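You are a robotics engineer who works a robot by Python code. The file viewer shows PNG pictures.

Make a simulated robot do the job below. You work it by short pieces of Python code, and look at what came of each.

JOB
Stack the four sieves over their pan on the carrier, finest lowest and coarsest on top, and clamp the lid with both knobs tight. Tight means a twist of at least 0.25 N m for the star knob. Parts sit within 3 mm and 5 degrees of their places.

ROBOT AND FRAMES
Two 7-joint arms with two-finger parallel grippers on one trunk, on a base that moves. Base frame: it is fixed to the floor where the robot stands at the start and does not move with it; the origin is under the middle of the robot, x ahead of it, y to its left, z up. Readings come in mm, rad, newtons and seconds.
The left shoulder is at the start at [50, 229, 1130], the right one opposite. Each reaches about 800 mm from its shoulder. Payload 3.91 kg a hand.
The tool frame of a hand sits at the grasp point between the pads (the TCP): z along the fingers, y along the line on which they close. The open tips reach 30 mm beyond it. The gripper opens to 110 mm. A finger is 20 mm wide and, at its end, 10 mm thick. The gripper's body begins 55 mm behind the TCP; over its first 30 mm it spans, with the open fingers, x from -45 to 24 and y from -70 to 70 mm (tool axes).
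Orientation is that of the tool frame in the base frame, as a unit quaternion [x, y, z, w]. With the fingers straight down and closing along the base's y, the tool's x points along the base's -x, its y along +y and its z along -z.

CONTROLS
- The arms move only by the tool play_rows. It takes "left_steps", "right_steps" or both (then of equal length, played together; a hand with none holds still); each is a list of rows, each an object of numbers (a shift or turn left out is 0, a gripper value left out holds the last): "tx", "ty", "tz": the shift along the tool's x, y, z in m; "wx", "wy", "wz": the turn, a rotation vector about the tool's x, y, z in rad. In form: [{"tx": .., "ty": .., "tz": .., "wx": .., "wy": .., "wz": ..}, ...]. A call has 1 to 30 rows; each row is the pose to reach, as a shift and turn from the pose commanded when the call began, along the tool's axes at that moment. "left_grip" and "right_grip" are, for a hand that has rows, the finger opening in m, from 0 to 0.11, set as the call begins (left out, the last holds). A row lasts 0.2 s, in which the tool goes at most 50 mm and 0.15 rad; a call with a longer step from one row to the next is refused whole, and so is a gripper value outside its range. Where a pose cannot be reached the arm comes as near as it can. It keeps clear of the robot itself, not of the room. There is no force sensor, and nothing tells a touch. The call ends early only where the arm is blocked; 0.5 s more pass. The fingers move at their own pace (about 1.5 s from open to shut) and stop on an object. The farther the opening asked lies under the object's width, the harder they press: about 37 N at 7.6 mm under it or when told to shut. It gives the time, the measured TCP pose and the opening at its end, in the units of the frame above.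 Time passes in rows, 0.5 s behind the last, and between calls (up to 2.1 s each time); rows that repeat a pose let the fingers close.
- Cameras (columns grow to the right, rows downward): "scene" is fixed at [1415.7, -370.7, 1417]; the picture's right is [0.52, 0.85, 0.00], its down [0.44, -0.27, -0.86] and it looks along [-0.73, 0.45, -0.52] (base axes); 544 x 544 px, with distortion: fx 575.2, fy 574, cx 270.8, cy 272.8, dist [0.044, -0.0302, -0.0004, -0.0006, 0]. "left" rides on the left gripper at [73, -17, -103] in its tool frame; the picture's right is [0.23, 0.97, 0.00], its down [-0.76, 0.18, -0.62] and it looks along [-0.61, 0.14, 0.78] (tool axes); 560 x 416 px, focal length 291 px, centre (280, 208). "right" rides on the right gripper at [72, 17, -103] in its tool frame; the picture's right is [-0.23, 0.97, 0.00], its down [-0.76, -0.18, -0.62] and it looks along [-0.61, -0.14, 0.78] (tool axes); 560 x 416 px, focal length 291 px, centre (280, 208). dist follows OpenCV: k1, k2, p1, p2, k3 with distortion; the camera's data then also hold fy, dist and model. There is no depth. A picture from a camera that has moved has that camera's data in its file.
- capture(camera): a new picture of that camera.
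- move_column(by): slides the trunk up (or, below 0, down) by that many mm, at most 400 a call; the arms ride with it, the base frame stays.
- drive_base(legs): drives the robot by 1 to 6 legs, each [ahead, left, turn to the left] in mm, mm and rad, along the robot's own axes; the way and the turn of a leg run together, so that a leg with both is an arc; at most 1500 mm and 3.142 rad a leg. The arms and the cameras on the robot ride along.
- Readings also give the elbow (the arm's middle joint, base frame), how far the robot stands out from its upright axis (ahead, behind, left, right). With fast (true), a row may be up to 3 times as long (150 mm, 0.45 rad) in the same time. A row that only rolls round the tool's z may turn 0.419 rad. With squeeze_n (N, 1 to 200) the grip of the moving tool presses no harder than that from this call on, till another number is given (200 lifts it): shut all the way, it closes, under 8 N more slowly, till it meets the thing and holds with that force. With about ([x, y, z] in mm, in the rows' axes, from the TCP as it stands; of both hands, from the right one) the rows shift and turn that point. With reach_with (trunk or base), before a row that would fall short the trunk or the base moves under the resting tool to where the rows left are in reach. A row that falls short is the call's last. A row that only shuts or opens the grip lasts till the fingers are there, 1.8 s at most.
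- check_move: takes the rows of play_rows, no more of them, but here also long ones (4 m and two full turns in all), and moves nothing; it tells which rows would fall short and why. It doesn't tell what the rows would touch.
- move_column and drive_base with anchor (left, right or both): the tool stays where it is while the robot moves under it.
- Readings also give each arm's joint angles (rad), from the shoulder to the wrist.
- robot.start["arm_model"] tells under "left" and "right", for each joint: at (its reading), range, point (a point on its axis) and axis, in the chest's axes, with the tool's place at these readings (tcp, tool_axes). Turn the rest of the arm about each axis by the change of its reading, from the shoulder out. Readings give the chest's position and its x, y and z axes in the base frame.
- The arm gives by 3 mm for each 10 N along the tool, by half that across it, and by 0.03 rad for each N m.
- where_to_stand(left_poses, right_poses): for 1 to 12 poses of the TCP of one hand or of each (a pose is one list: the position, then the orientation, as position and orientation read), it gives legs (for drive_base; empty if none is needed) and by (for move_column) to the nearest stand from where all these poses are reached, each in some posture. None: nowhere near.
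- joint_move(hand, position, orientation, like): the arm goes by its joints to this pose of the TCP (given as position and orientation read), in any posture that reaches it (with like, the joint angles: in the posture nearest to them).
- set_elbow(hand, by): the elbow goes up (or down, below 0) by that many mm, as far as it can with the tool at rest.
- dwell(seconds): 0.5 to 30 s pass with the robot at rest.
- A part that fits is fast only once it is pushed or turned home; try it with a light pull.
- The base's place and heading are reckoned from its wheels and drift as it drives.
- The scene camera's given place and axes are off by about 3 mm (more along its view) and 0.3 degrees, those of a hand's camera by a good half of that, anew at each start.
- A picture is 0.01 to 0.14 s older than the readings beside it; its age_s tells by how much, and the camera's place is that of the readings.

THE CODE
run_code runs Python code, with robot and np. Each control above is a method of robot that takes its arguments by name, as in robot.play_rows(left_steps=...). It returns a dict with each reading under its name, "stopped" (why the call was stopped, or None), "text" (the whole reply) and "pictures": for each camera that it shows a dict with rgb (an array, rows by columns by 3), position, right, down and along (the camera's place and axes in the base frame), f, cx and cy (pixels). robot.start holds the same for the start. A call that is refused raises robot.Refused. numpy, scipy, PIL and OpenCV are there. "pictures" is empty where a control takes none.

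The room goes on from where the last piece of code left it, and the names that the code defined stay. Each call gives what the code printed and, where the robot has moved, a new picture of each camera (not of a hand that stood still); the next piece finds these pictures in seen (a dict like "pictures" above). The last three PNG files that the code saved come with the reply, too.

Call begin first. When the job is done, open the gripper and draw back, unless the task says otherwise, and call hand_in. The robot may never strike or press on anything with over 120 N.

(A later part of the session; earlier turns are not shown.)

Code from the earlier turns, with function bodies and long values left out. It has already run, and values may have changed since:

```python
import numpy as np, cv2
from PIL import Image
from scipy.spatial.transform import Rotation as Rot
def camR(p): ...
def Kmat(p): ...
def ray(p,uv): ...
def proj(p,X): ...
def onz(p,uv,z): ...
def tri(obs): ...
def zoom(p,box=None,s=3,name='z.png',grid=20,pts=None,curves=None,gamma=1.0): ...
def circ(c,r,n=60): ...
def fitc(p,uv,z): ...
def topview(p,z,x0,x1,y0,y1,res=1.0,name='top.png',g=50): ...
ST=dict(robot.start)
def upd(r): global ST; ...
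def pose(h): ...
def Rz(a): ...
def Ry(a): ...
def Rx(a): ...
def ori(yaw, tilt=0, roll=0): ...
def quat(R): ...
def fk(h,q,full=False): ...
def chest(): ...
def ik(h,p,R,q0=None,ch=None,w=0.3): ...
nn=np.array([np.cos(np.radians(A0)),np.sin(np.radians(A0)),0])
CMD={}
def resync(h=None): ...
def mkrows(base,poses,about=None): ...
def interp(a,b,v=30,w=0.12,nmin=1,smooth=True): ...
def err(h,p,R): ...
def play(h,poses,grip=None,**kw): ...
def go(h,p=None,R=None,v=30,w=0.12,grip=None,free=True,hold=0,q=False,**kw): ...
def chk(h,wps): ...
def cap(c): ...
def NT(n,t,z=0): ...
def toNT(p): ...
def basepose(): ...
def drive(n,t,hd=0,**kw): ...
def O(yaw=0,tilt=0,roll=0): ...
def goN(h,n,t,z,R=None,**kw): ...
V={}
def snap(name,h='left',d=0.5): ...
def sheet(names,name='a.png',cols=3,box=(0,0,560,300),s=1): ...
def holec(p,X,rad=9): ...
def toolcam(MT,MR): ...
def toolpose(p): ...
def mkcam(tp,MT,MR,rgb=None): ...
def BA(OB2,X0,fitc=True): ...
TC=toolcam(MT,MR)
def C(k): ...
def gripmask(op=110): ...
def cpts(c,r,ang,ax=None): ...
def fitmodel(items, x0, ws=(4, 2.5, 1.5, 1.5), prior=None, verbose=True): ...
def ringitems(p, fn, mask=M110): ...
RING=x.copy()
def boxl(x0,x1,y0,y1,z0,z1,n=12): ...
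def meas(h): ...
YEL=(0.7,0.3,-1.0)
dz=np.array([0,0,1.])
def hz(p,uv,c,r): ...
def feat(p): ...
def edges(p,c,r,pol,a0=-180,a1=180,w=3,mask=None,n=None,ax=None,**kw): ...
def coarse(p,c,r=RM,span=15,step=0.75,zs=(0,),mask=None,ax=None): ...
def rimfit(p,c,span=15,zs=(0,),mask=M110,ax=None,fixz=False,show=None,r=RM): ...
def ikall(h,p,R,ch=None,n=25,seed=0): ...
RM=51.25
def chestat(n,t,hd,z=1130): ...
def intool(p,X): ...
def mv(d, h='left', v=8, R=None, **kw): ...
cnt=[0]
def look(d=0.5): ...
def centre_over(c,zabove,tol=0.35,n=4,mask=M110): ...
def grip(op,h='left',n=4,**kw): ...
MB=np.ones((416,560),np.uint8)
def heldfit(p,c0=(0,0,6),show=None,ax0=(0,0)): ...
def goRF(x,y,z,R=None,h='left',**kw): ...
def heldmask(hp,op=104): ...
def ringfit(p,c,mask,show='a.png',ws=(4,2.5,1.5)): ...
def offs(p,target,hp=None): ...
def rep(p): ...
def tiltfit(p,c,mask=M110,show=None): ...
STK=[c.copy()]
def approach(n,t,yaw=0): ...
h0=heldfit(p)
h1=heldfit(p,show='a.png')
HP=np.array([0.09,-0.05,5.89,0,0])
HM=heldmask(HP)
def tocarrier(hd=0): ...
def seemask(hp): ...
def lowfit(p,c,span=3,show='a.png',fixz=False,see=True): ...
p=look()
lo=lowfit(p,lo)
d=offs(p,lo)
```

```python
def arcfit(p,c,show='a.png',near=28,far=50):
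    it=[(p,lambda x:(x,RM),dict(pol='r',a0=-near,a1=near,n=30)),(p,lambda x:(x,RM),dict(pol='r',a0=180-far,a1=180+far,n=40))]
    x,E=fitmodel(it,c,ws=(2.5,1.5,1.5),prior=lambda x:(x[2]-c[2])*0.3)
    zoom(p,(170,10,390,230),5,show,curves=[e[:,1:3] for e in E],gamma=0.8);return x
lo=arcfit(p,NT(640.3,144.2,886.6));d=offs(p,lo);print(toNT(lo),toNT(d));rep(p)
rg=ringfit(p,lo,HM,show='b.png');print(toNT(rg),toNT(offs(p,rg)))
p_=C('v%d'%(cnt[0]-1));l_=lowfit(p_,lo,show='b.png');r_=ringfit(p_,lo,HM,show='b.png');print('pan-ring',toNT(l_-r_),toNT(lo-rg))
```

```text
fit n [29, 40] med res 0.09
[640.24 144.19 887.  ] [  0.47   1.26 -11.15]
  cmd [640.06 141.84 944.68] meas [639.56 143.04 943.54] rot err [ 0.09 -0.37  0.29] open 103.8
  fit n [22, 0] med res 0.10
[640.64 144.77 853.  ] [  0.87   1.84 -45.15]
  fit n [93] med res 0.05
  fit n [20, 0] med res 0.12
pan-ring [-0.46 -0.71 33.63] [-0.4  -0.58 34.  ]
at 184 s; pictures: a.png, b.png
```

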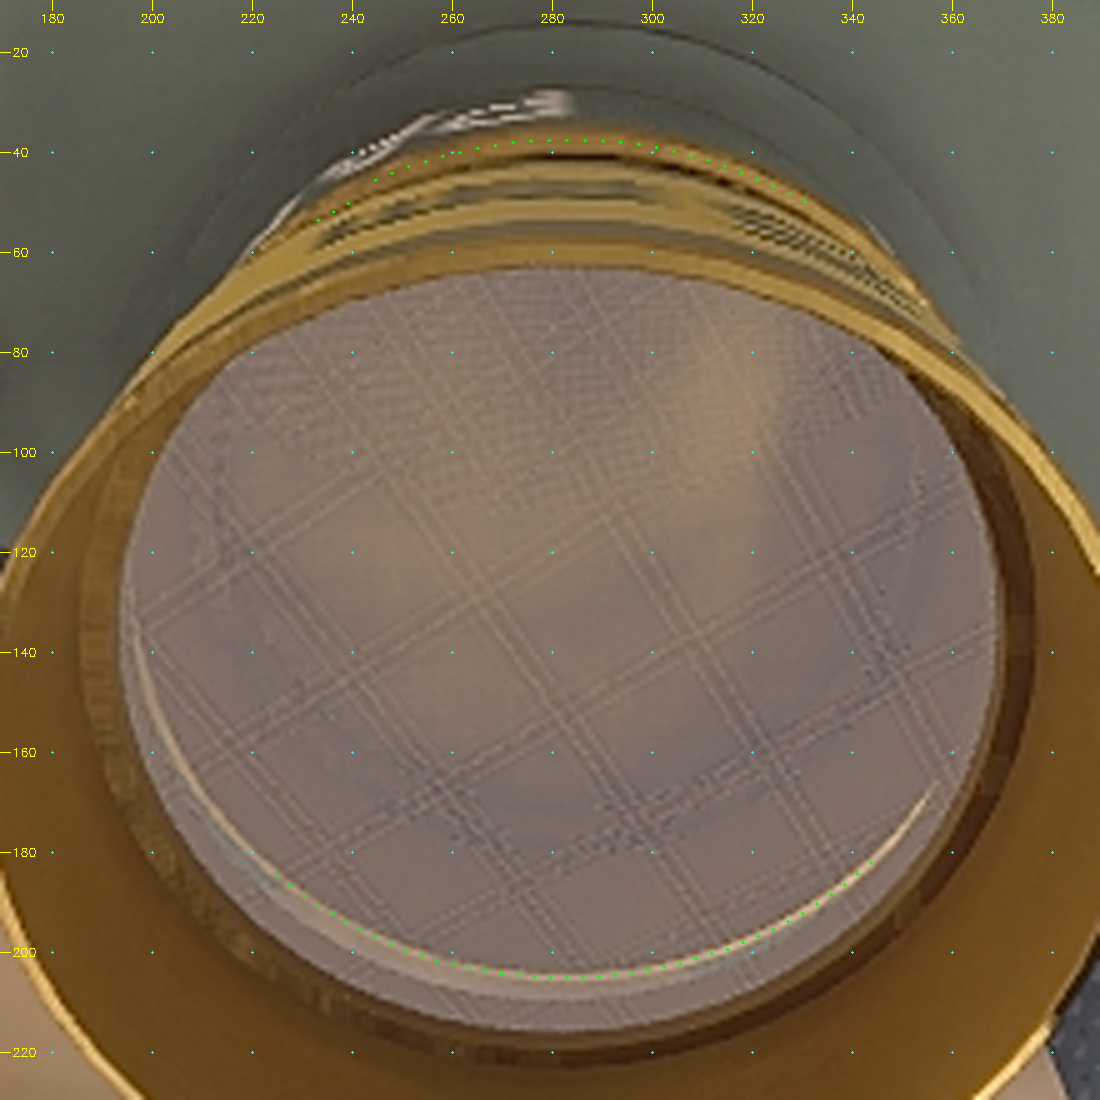

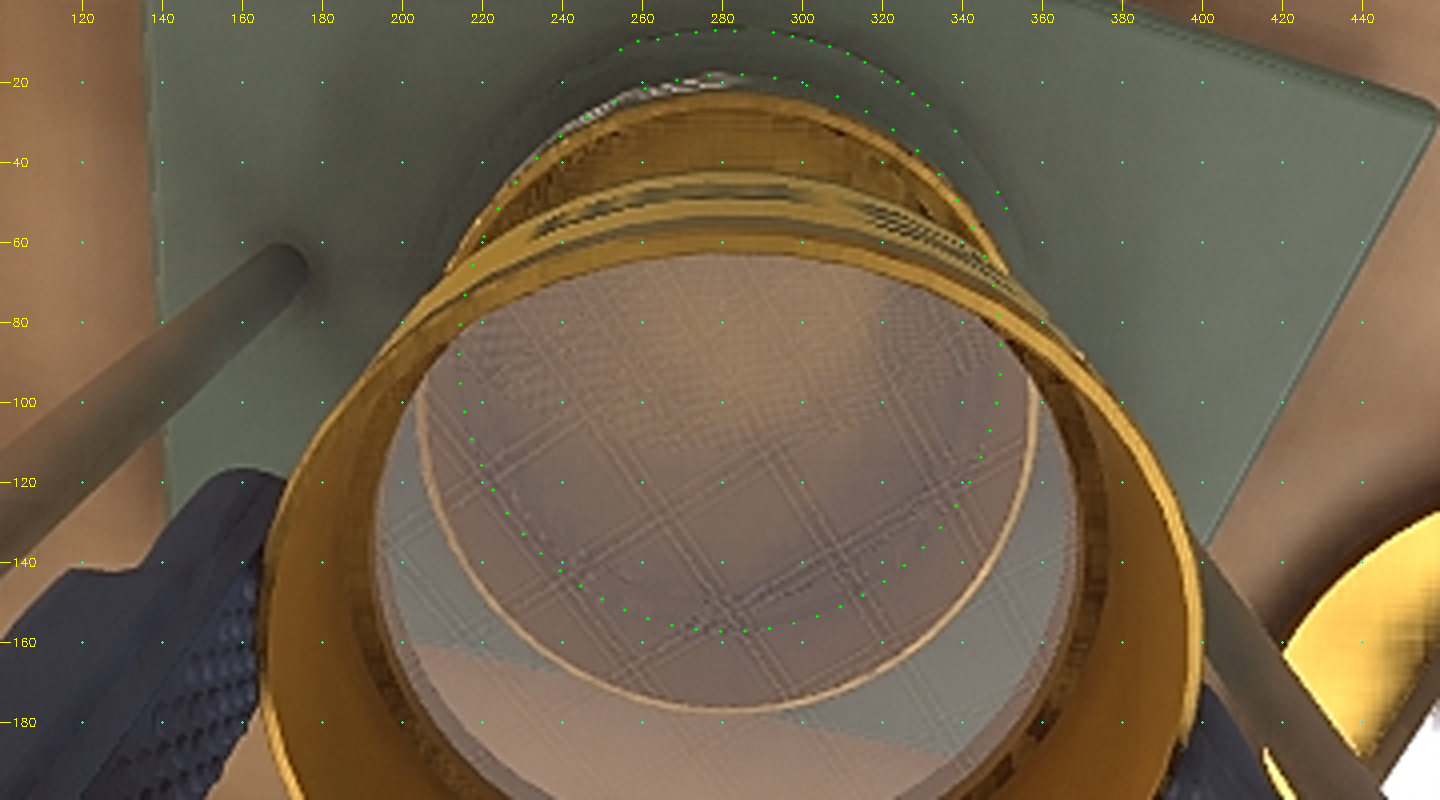

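```python
PR=(l_-r_)
def level(p,R): return R@p['tp'][1].T@CMD['left'][1]
def track(p,rg,PR):
    rg=ringfit(p,rg,HM,show='b.png');return rg,offs(p,rg+PR)
mv([d[0],d[1],d[2]+4],v=3,R=level(p,O(0,0)),hold=1)
for i in range(4):
    p=look();rg,d=track(p,rg,PR);print(toNT(d));rep(p)
    if np.hypot(*d[:2])<0.5: break
    mv([d[0]*0.8,d[1]*0.8,0],hold=1)
zoom(p,(170,10,390,230),5,'a.png',gamma=0.8);
```

```text
fit n [20, 0] med res 0.11
[ 0.28 -0.1  -5.3 ]
  cmd [640.54 143.1  937.53] meas [640.25 144.81 937.32] rot err [-0.09 -0.02  0.07] open 103.8
at 186 s; pictures: scene, left, b.png, a.png
```

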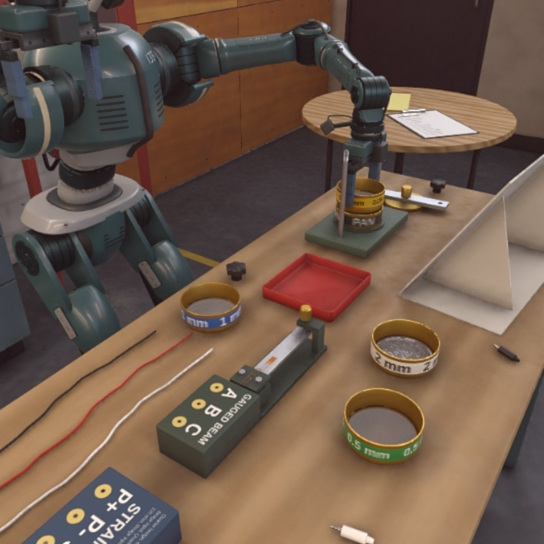

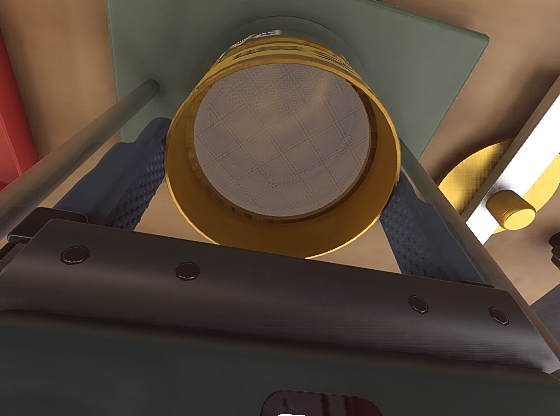

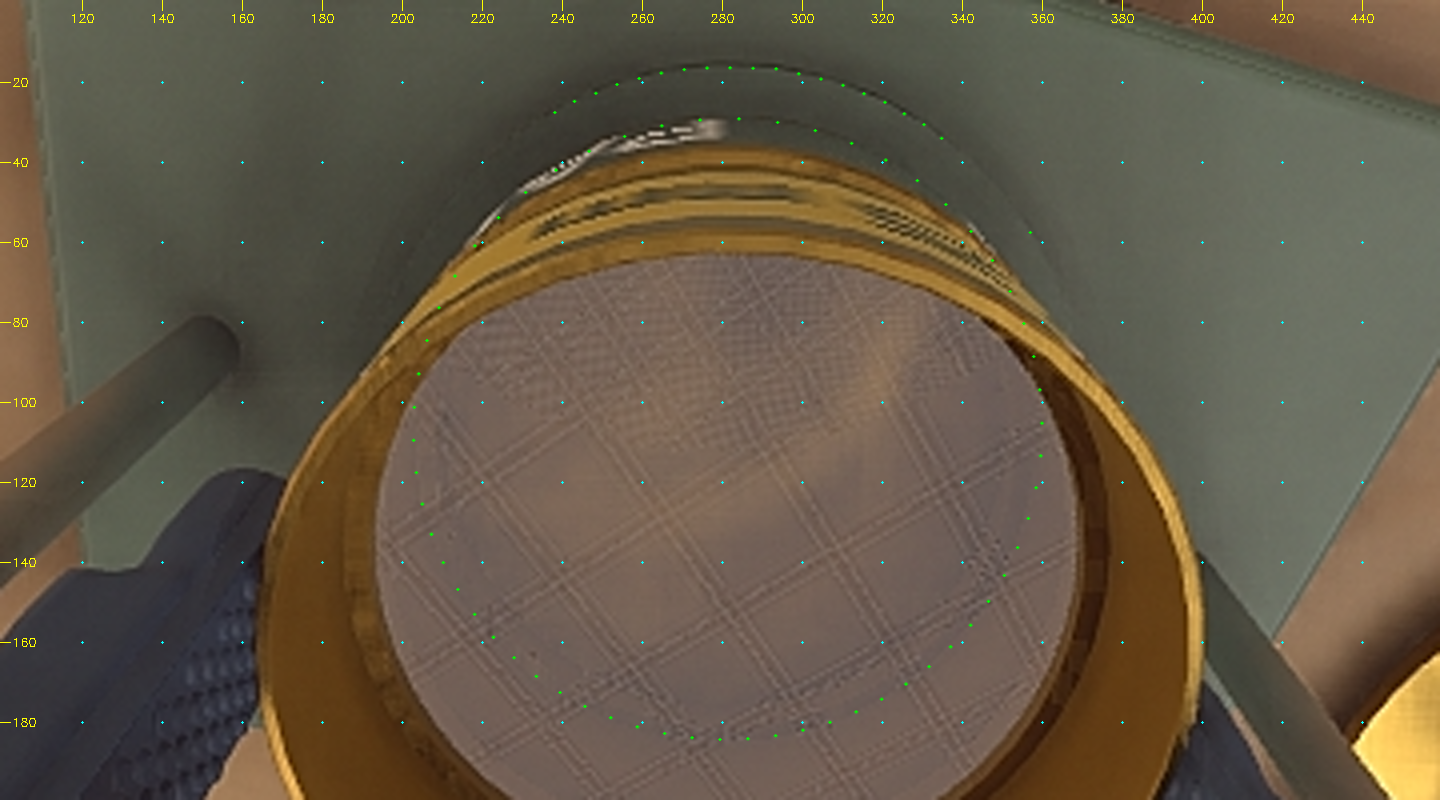

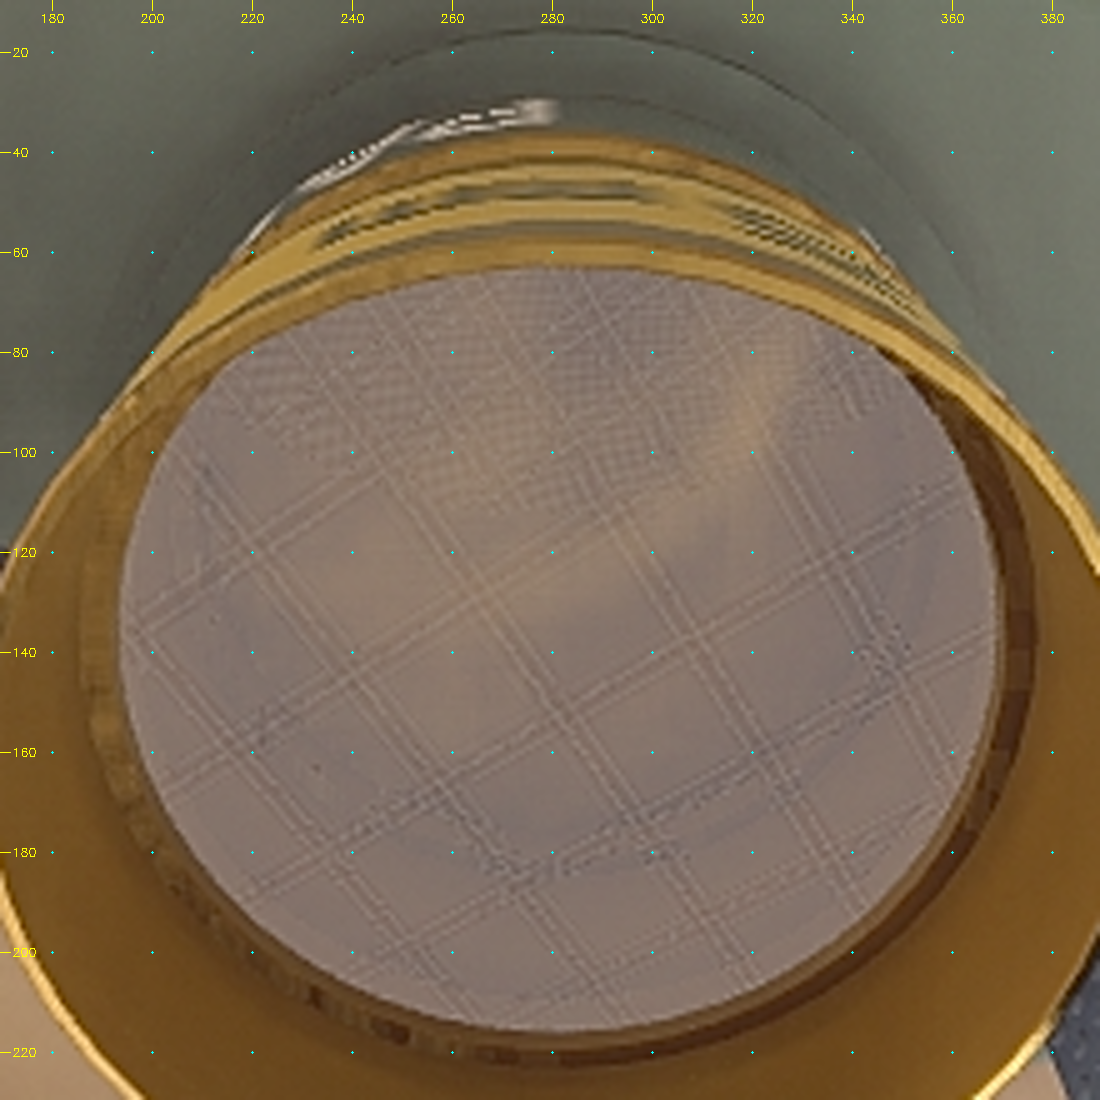

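```python
def sink(steps,PR,rg):
    for s in steps:
        mv([0,0,-s],v=2,hold=1);p=look(0);rg,d=track(p,rg,PR)
        lag=p['tp'][0][2]-CMD['left'][0][2];print('  off',toNT(d),'z',round(p['tp'][0][2],1),'lag',round(lag,1),'rot',np.degrees(Rot.from_matrix(p['tp'][1]@O(0,0).T).as_rotvec()))
        if lag>2.2: break
    return p,rg,d
p,rg,d=sink([3,3,2,2,2,2,1.5],PR,rg);print(heldfit(p))
```

```text
fit n [21, 0] med res 0.16
  off [-0.1   0.03 -1.71] z 933.7 lag -0.8 rot [-0.13  0.37 -0.25]
  fit n [20, 0] med res 0.11
  off [-0.51  0.2   0.35] z 931.7 lag 0.1 rot [-0.19  0.34 -0.23]
  fit n [20, 0] med res 0.09
  off [-0.57  0.04  3.76] z 928.3 lag -1.3 rot [-0.12  0.32 -0.18]
  fit n [19, 0] med res 0.13
  off [-0.57  0.18  4.53] z 927.5 lag -0.0 rot [-0.12  0.36 -0.28]
  fit n [20, 0] med res 0.11
  off [-0.61 -0.14  6.76] z 925.3 lag -0.3 rot [-0.16  0.38 -0.26]
  fit n [19, 0] med res 0.12
  off [-0.76 -0.23  7.53] z 924.5 lag 1.0 rot [-0.05  0.1  -0.2 ]
  fit n [18, 0] med res 0.09
  off [-0.83 -0.23  7.56] z 924.5 lag 2.4 rot [-0.03  0.08 -0.2 ]
  fit n [83] med res 0.10
[ 0.16 -0.11  5.77  0.01 -0.15]
at 190 s; pictures: scene, left, b.png
```

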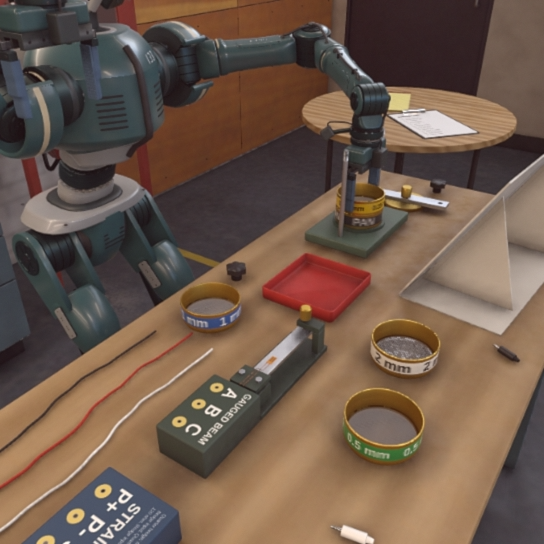

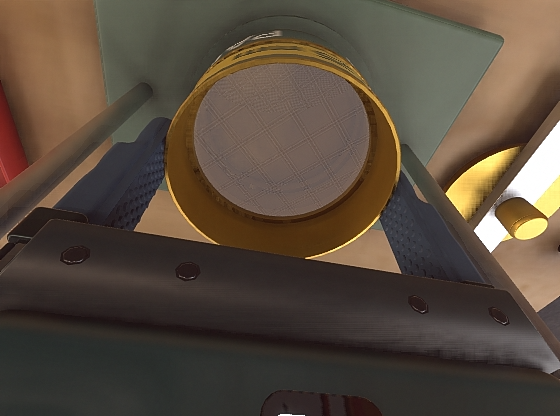

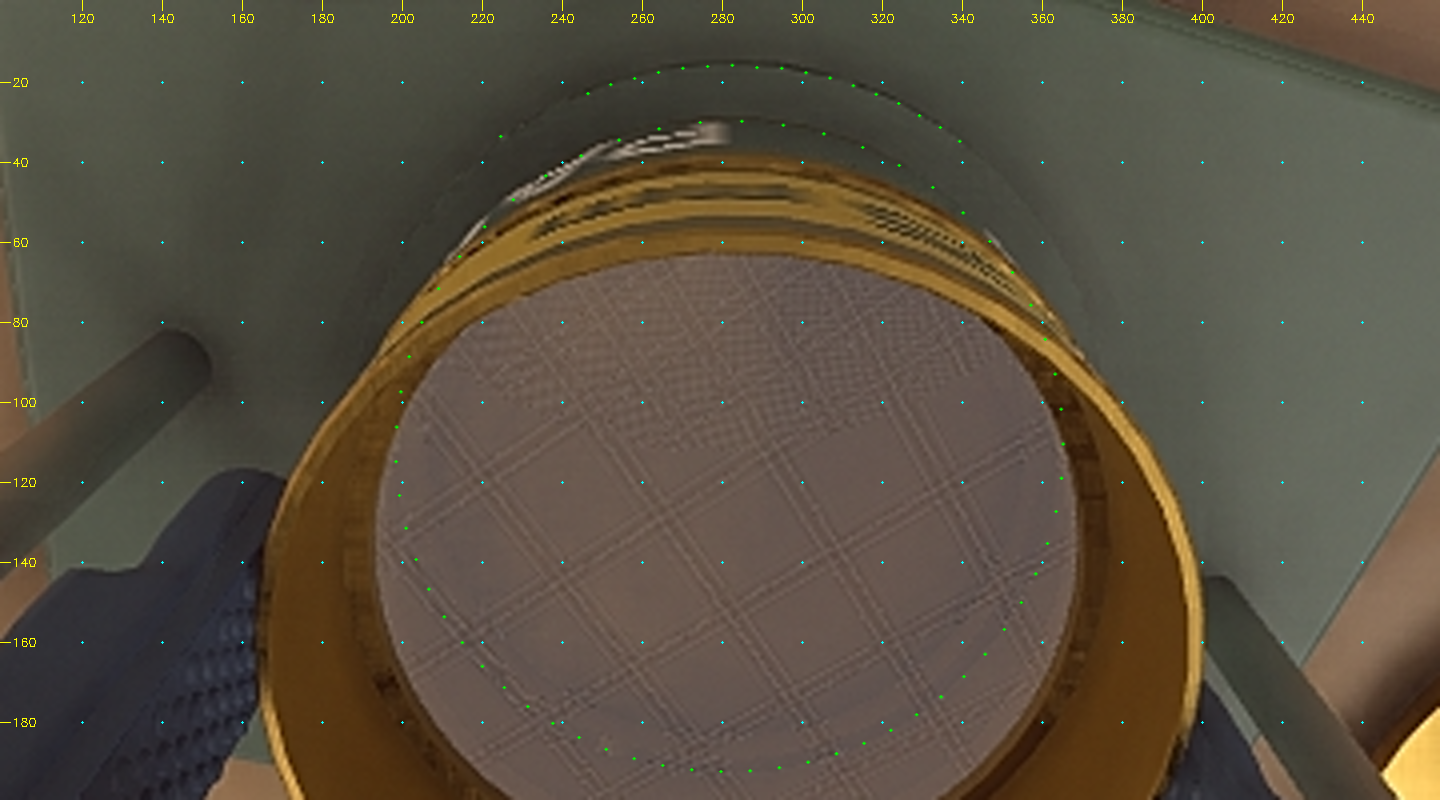

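```python
def release(zr):
    mv([0,0,1.5],v=2);grip(110,n=4);mv([0,0,45],v=8,hold=1);p=look()
    c=tiltfit(p,np.r_[rg[:2],zr]);STK.append(c)
    mv(-nn*130+dz*0,v=20);n_,t_,z_=toNT(c)
    goN('left',n_-110,t_,z_+10,O(0,22),v=20);p=look()
    a=zoom(p,(130,40,430,280),4,'a.png',grid=0,gamma=0.7);Image.fromarray(a[::-1,::-1]).save('a.png')
    return c
c=release(918.6)
```

```text
opening 110.0
  fit n [116] med res 0.07
  fit n [115] med res 0.09
  rim [641.3  143.79 918.07] tilt about n,t [0.14 0.12]
left NT [532.61 143.16 927.5 ] err [ 1.31 -0.63 -0.57] [-0.2   0.26 -0.08] open 110.0 q [ 1.76  1.19 -1.93  2.29  1.15 -1.23  1.18]
at 199 s; pictures: scene, left, a.png
```

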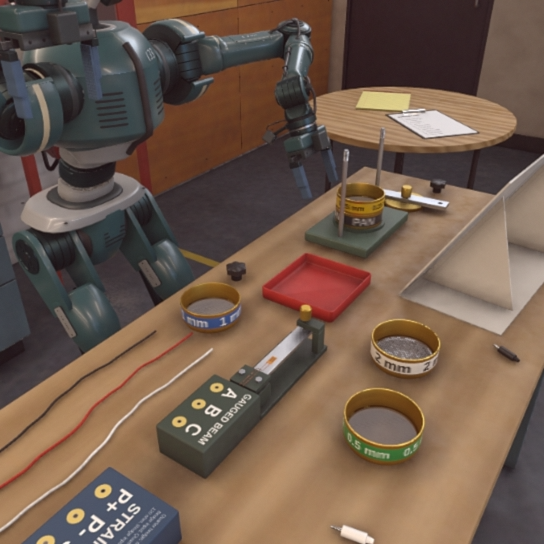

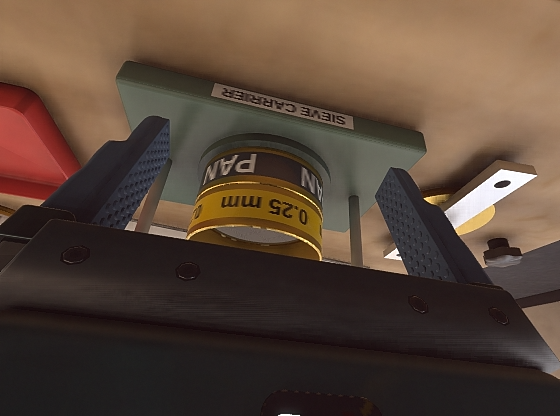

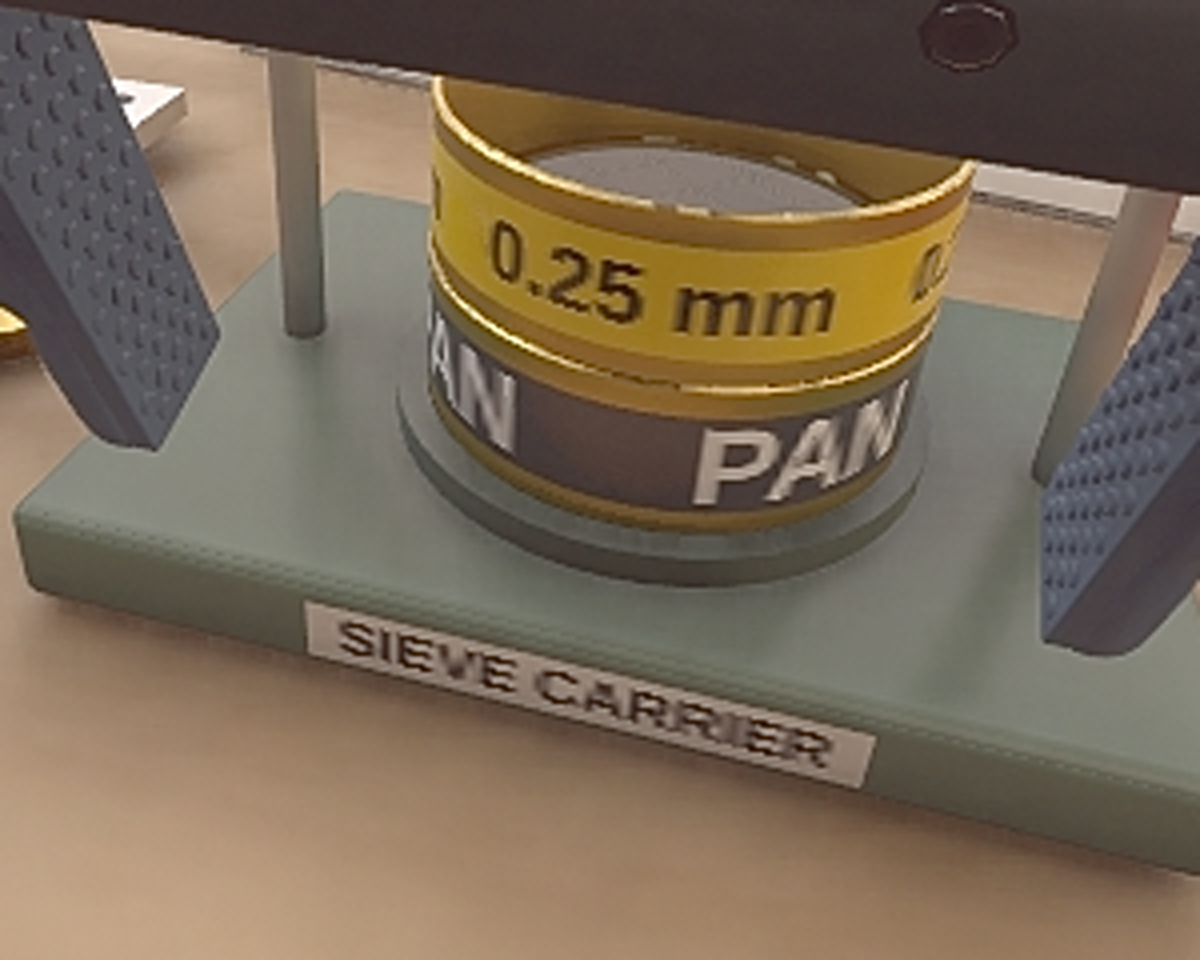

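```python
goN('left',530,110,1020,O(0,0))
drive(120,-480,0);drive(120,-480,-35);drive(225,-470,-35)
goN('left',880,-366,1000,O(0,0))
h=approach(939,-366)
```

```text
left NT [ 528.15  109.61 1019.4 ] err [-1.85 -0.39 -0.6 ] [-0.13 -0.5   0.09] open 110.0 q [ 1.92  0.97 -1.77  2.03  1.78 -1.56  1.04]
base (array([ 118.48, -473.98]), np.float64(-0.10658948645309607)) chest z 1142.9 out [448.0, 295.0, 537.0, 569.0]
base (array([ 117.78, -482.78]), np.float64(-35.17160654845948)) chest z 1143.1 out [448.0, 295.0, 537.0, 568.0]
base (array([ 230.41, -469.3 ]), np.float64(-34.88512765089406)) chest z 1144.0 out [448.0, 295.0, 538.0, 567.0]
left NT [ 879.44 -365.55  997.6 ] err [-0.56  0.45 -2.4 ] [-0.14  0.09 -0.16] open 110.0 q [ 1.85  1.2  -1.8   1.44  1.67 -1.61  0.84]
left NT [ 919.58 -365.42  941.7 ] err [0.58 0.58 1.7 ] [0.22 0.05 0.31] open 110.0 q [ 1.74  1.1  -1.88  1.23  1.69 -1.46  0.74]
  fit n [113] med res 0.10
[ 940.13 -381.79  861.21]
  fit n [118] med res 0.12
rim [ 939.3 -381.1  861.3] in tool [ 0.68 -0.67 42.42] move [-0.59 -0.51 -0.43]
  fit n [120] med res 0.15
rim [ 939.35 -381.1   861.26] in tool [ 0.69 -0.81 42.46] move [-0.6  -0.65 -0.46]
  fit n [118] med res 0.13
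rim [ 939.92 -381.11  861.54] in tool [ 0.37  0.6  41.37] move [-0.31  0.75  0.63]
  fit n [115] med res 0.14
rim [ 939.75 -381.13  861.17] in tool [-0.2  -0.21 41.45] move [ 0.28 -0.02  0.55]
  fit n [90] med res 0.13
in hand [-0.38  0.34  5.46  0.37 -0.17]
at 221 s; pictures: scene, right, left, a.png
```

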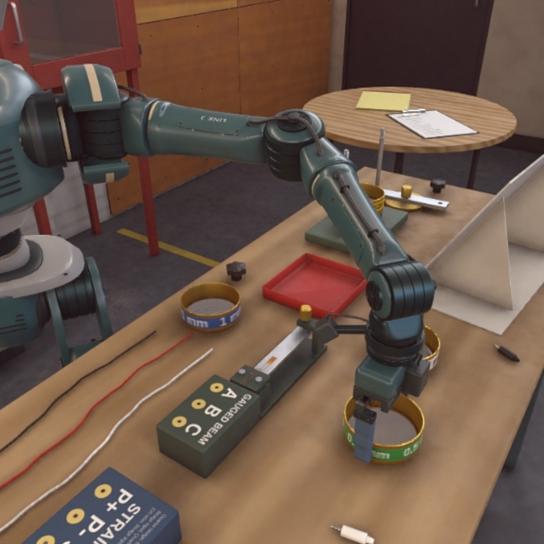

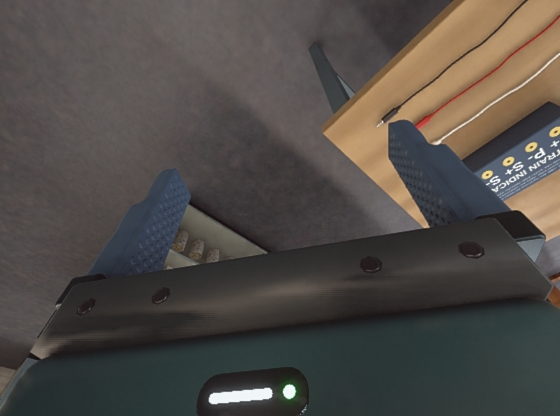

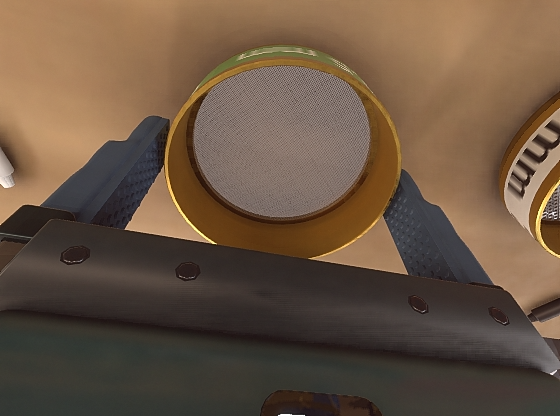

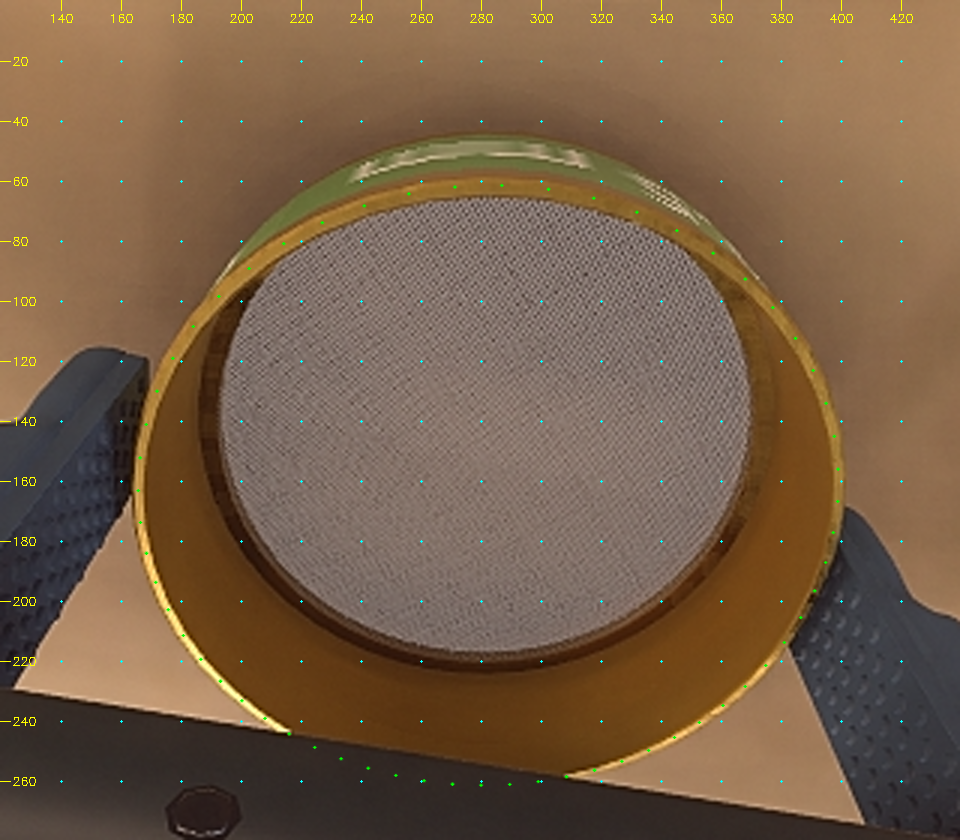

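```python
def pick():
    global HP,HM
    grip(98,n=5);p=look();h0=heldfit(p);print('held',h0)
    mv([0,0,30],v=6);mv([0,0,120],v=25);p=look();print('held',heldfit(p),ST['left_opening'])
    HP=np.r_[h0[:3],0,0];HM=heldmask(HP)
pick();tocarrier(-35);p=look();print(heldfit(p))
lo=lowfit(p,np.r_[STK[-1][:2],918.6],15,fixz=True);print(toNT(lo),toNT(offs(p,lo)))
```

```text
opening 103.8
  fit n [84] med res 0.12
held [-0.42  0.    5.52  0.42 -0.33]
  fit n [73] med res 0.17
held [-0.16  0.21  5.39  0.85 -0.57] 103.8
left NT [ 706.28 -520.45 1022.  ] err [-0.02  1.06  2.  ] [-0.02 -0.23 -0.18] open 103.8 q [ 1.88  0.96 -1.73  1.95  1.76 -1.59  0.98]
base (array([ 120. , -472.8]), np.float64(-35.17160654845948)) chest z 1147.0 out [467.0, 295.0, 536.0, 569.0]
base (array([ 117.7 , -465.28]), np.float64(-0.3357726045054221)) chest z 1146.2 out [467.0, 295.0, 536.0, 568.0]
base (array([ 121.87, -104.37]), np.float64(0.2944809701384834)) chest z 1145.1 out [467.0, 295.0, 537.0, 568.0]
left NT [ 549.72  117.94 1102.1 ] err [-0.28 -2.06  2.1 ] [ 0.16 -0.2   0.09] open 103.8 q [ 1.98  0.88 -1.63  1.84  1.89 -1.75  0.98]
left NT [ 640.55  151.63 1096.7 ] err [ 0.55  1.63 -3.3 ] [-0.02  0.11 -0.03] open 103.8 q [ 1.93  0.75 -1.66  1.42  1.81 -1.76  0.68]
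  fit n [74] med res 0.21
[-1.08 -0.33  5.71 -0.32  0.29]
  fit n [96] med res 0.13
[649.41 144.22 918.6 ] [   9.13   -6.72 -134.11]
at 240 s; pictures: scene, right, left, a.png
```

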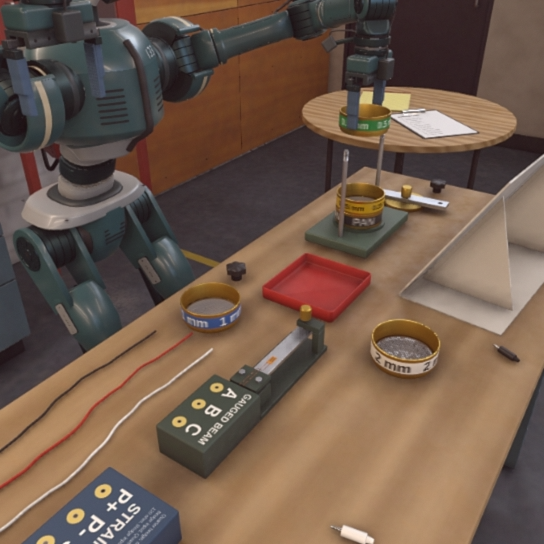

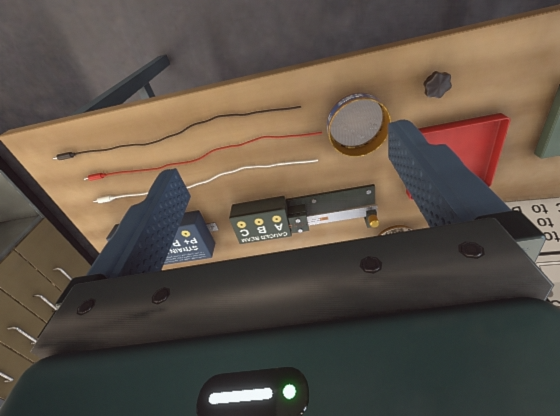

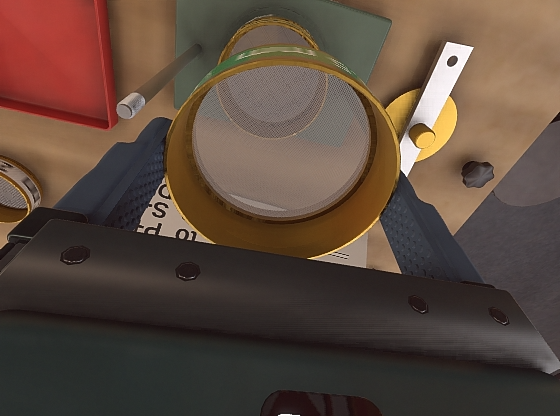

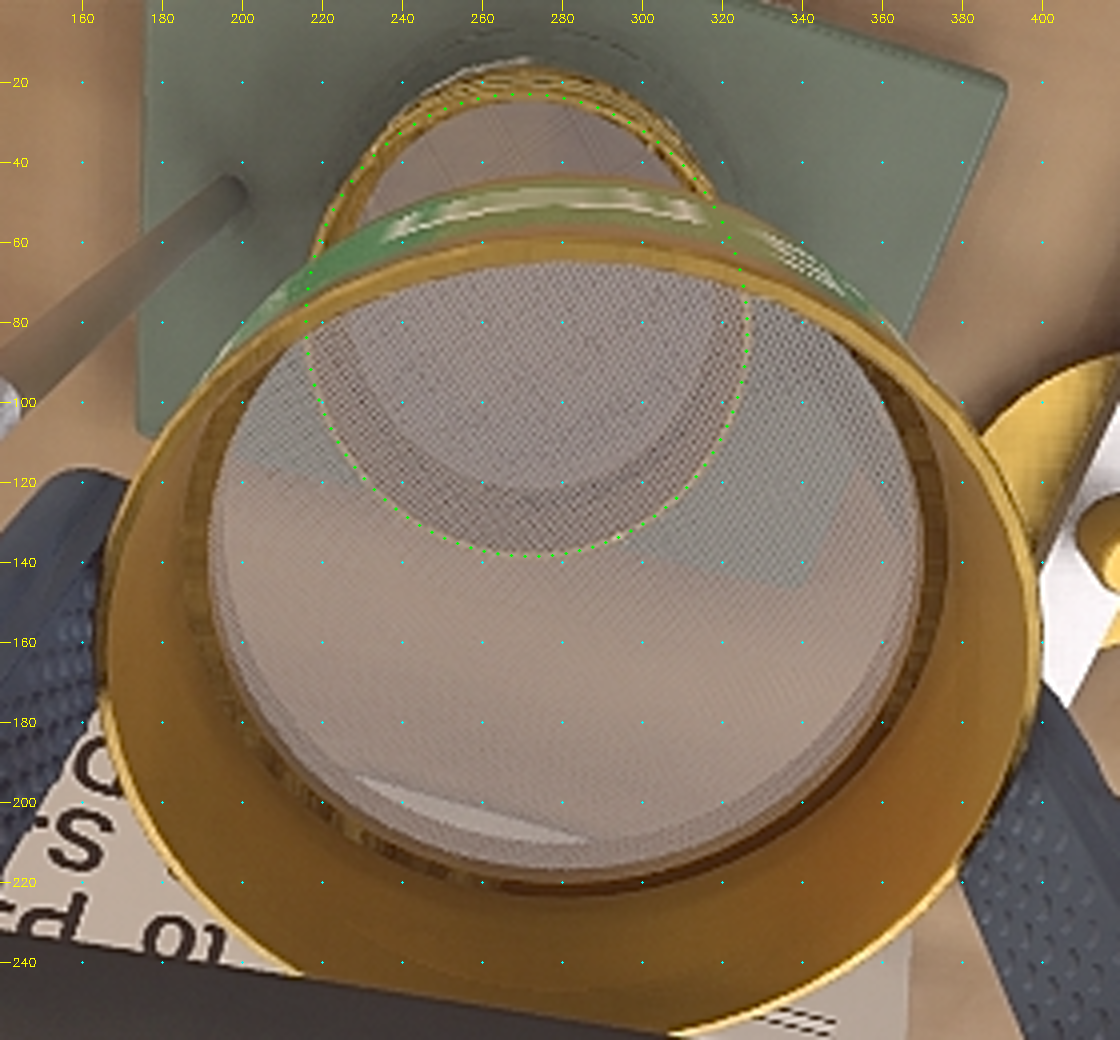

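```python
def meshfit(p,c0):
    q=dict(TC);q['rgb']=p['rgb'];ax=lambda x:Rot.from_rotvec(np.radians([x[3],x[4],0])).as_matrix()
    it=[(q,lambda x:(x[:3],50.2,ax(x)),dict(pol=1,col=YEL,a0=-28,a1=28,n=30)),(q,lambda x:(x[:3]+ax(x)[:,2]*32,46.9,ax(x)),dict(pol=1,col=YEL,a0=65,a1=295)),
        (q,lambda x:(x[:3],RM,ax(x)),dict(pol='r',a0=90,a1=270,mask=MB))]
    x,E=fitmodel(it,c0,ws=(3,2,1.5),verbose=False);return x
for i in range(cnt[0]-3,cnt[0]+1): print(i,meshfit(V['v%d'%i],HP))
def down1(lo):
    global PR
    d=offs(p,lo);mv([d[0],d[1],0],R=O(0,0),v=5);mv([0,0,d[2]+40],v=15,hold=1)
    q=look();lo=lowfit(q,lo);rg=ringfit(q,lo,HM,show='b.png');PR=lo-rg;print('low',toNT(lo),'off',toNT(offs(q,lo)),'low-ring',toNT(PR));rep(q);return q,lo,rg
p,lo,rg=down1(lo)
```

```text
47 [-0.43  0.23  5.43  0.2   0.68]
48 [-0.48 -0.14  5.52  0.2   0.61]
49 [-0.49 -0.2   5.66  0.46  0.57]
50 [-0.58 -0.03  5.92  0.64  0.33]
  fit n [78] med res 0.11
  fit n [16, 0] med res 0.13
low [649.5  143.62 917.41] off [  0.06   0.03 -40.49] low-ring [ 0.64 -0.68 64.41]
  cmd [ 649.13  143.28 1005.89] meas [ 649.13  143.63 1002.93] rot err [-0.1   0.1  -0.07] open 103.8
at 244 s; pictures: scene, left, a.png, b.png
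```

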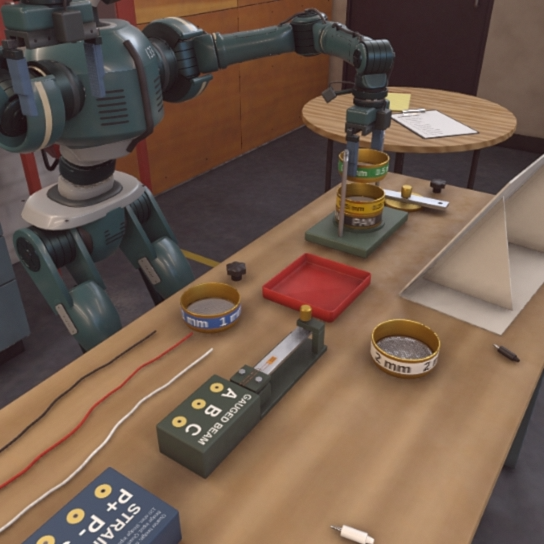

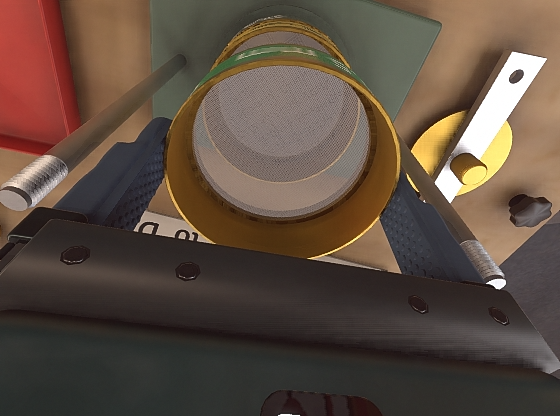

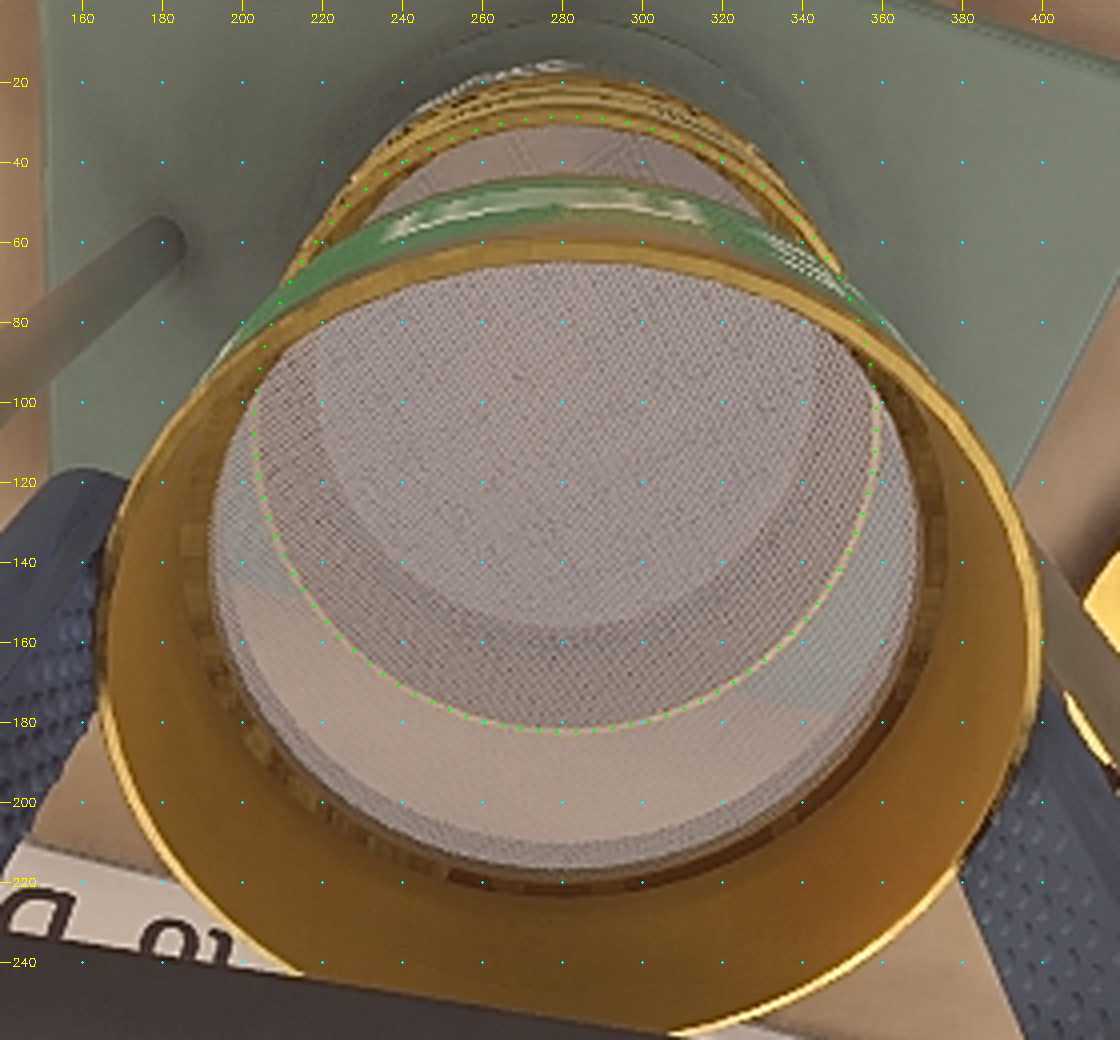

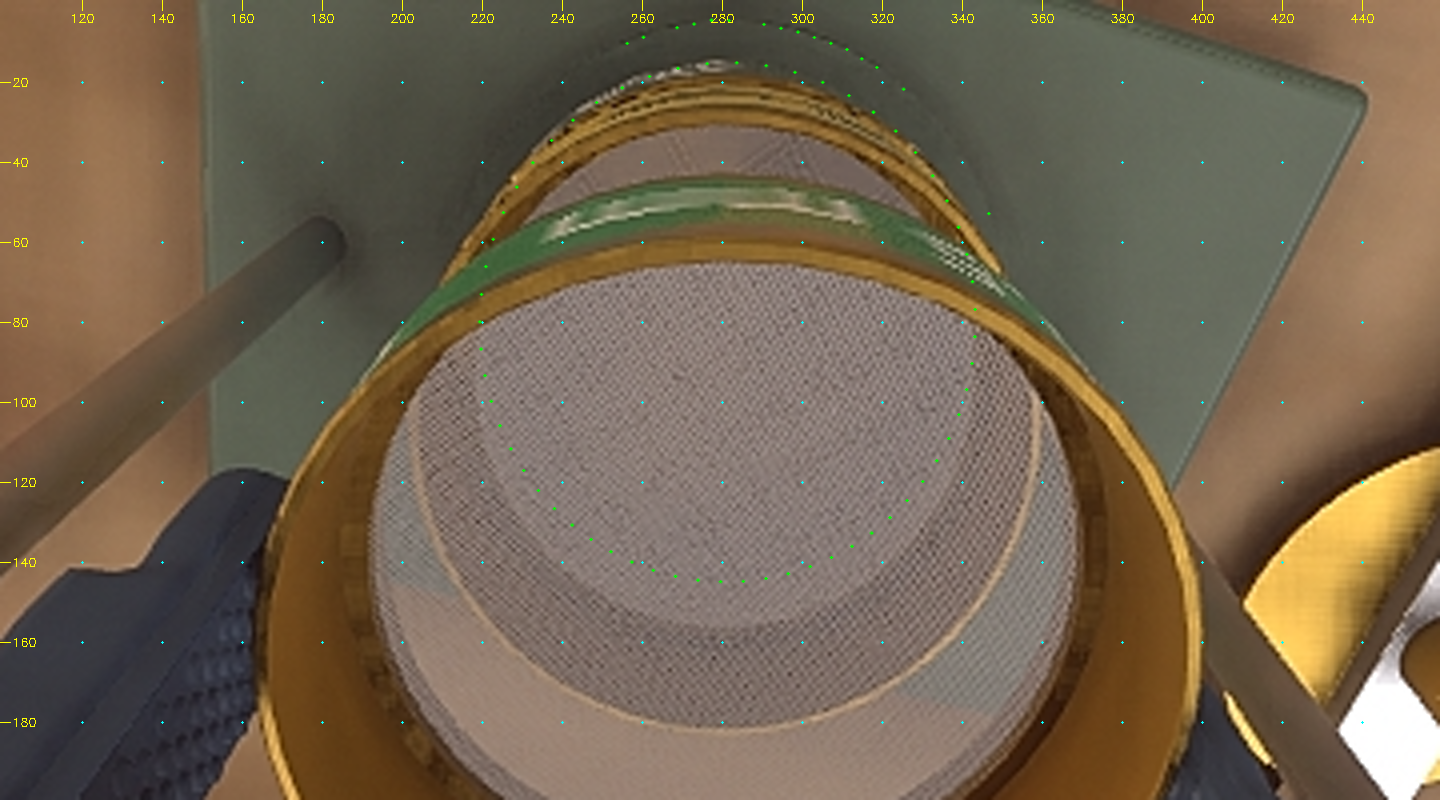

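```python
def ringfit(p,c,mask,show='a.png',ws=(4,2.5,1.5)):
    x,E=fitmodel([(p,lambda y:(np.r_[y,853.0],RING[3]),dict(pol=-1,a0=-55,a1=55,n=60,thr=1.5,mask=mask))],c[:2],ws=ws,verbose=False)
    zoom(p,(100,0,460,200),4,show,curves=[e[:,1:3] for e in E]);return np.r_[x,853.0]
def sink(steps,PR,rg,lag0):
    for s in steps:
        mv([0,0,-s],v=2,hold=1);p=look(0);rg,d=track(p,rg,PR)
        lag=p['tp'][0][2]-CMD['left'][0][2]-lag0;print('  off',toNT(d),'z',round(p['tp'][0][2],1),'lag',round(lag,1),'rot',np.degrees(Rot.from_matrix(p['tp'][1]@O(0,0).T).as_rotvec()))
        if lag>2.2: break
    return p,rg,d
def down2(p,lo,rg):
    global PR
    rg=ringfit(p,rg,HM);PR=lo-rg;print('low-ring',toNT(PR));lags=[p['tp'][0][2]-CMD['left'][0][2]]
    bias=-np.r_[PR[:2],0]*0.4;bias*=min(1,0.5/max(np.linalg.norm(bias),1e-6))
    d=offs(p,lo)+bias;mv([d[0],d[1],d[2]+12],v=6,R=level(p,O(0,0)),hold=1)
    p=look();lo=arcfit(p,lo);rg,d2=track(p,rg,PR);d=offs(p,lo);print('arcs',toNT(d),'ring',toNT(d2));lags.append(p['tp'][0][2]-CMD['left'][0][2])
    d=(d+d2)/2+bias;mv([d[0],d[1],d[2]+4],v=3,hold=1)
    for i in range(4):
        p=look();rg,d=track(p,rg,PR);print('off',toNT(d));lags.append(p['tp'][0][2]-CMD['left'][0][2]);d=d+bias
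        if np.hypot(*d[:2])<0.55: break
        mv([d[0]*0.8,d[1]*0.8,0],hold=1)
    return p,rg,np.mean(lags),d
p,rg,lag0,d=down2(p,lo,rg);print(lag0)
if np.hypot(*d[:2])<0.8: p,rg,d=sink([3,3,2,2,2,1.5,1.5,1],PR,rg,lag0);print(meshfit(p,HP))
```

```text
low-ring [ 0.69 -0.73 64.41]
  fit n [26, 38] med res 0.12
arcs [  1.41  -0.08 -13.24] ring [  0.68  -0.42 -13.21]
off [-0.77 -1.17 -4.32]
off [ 0.01 -0.67 -4.25]
-1.9032486341587571
  off [ 0.98 -0.26 -2.01] z 964.4 lag 1.2 rot [-0.09  0.07 -0.03]
  off [ 0.68 -0.37  1.64] z 960.8 lag 0.5 rot [-0.12  0.06 -0.  ]
  off [ 0.54 -0.36  4.39] z 958.0 lag -0.2 rot [-0.11  0.07  0.07]
  off [ 0.41 -0.54  6.17] z 956.3 lag -0.0 rot [-0.09  0.04 -0.03]
  off [ 0.2  -0.7   6.37] z 956.1 lag 1.8 rot [-0.01 -0.   -0.03]
  off [ 0.3  -0.71  6.71] z 955.7 lag 3.0 rot [ 0.36 -0.02 -0.03]
[-0.46  0.    5.56  0.78  0.32]
at 253 s; pictures: scene, left, a.png, b.png
```

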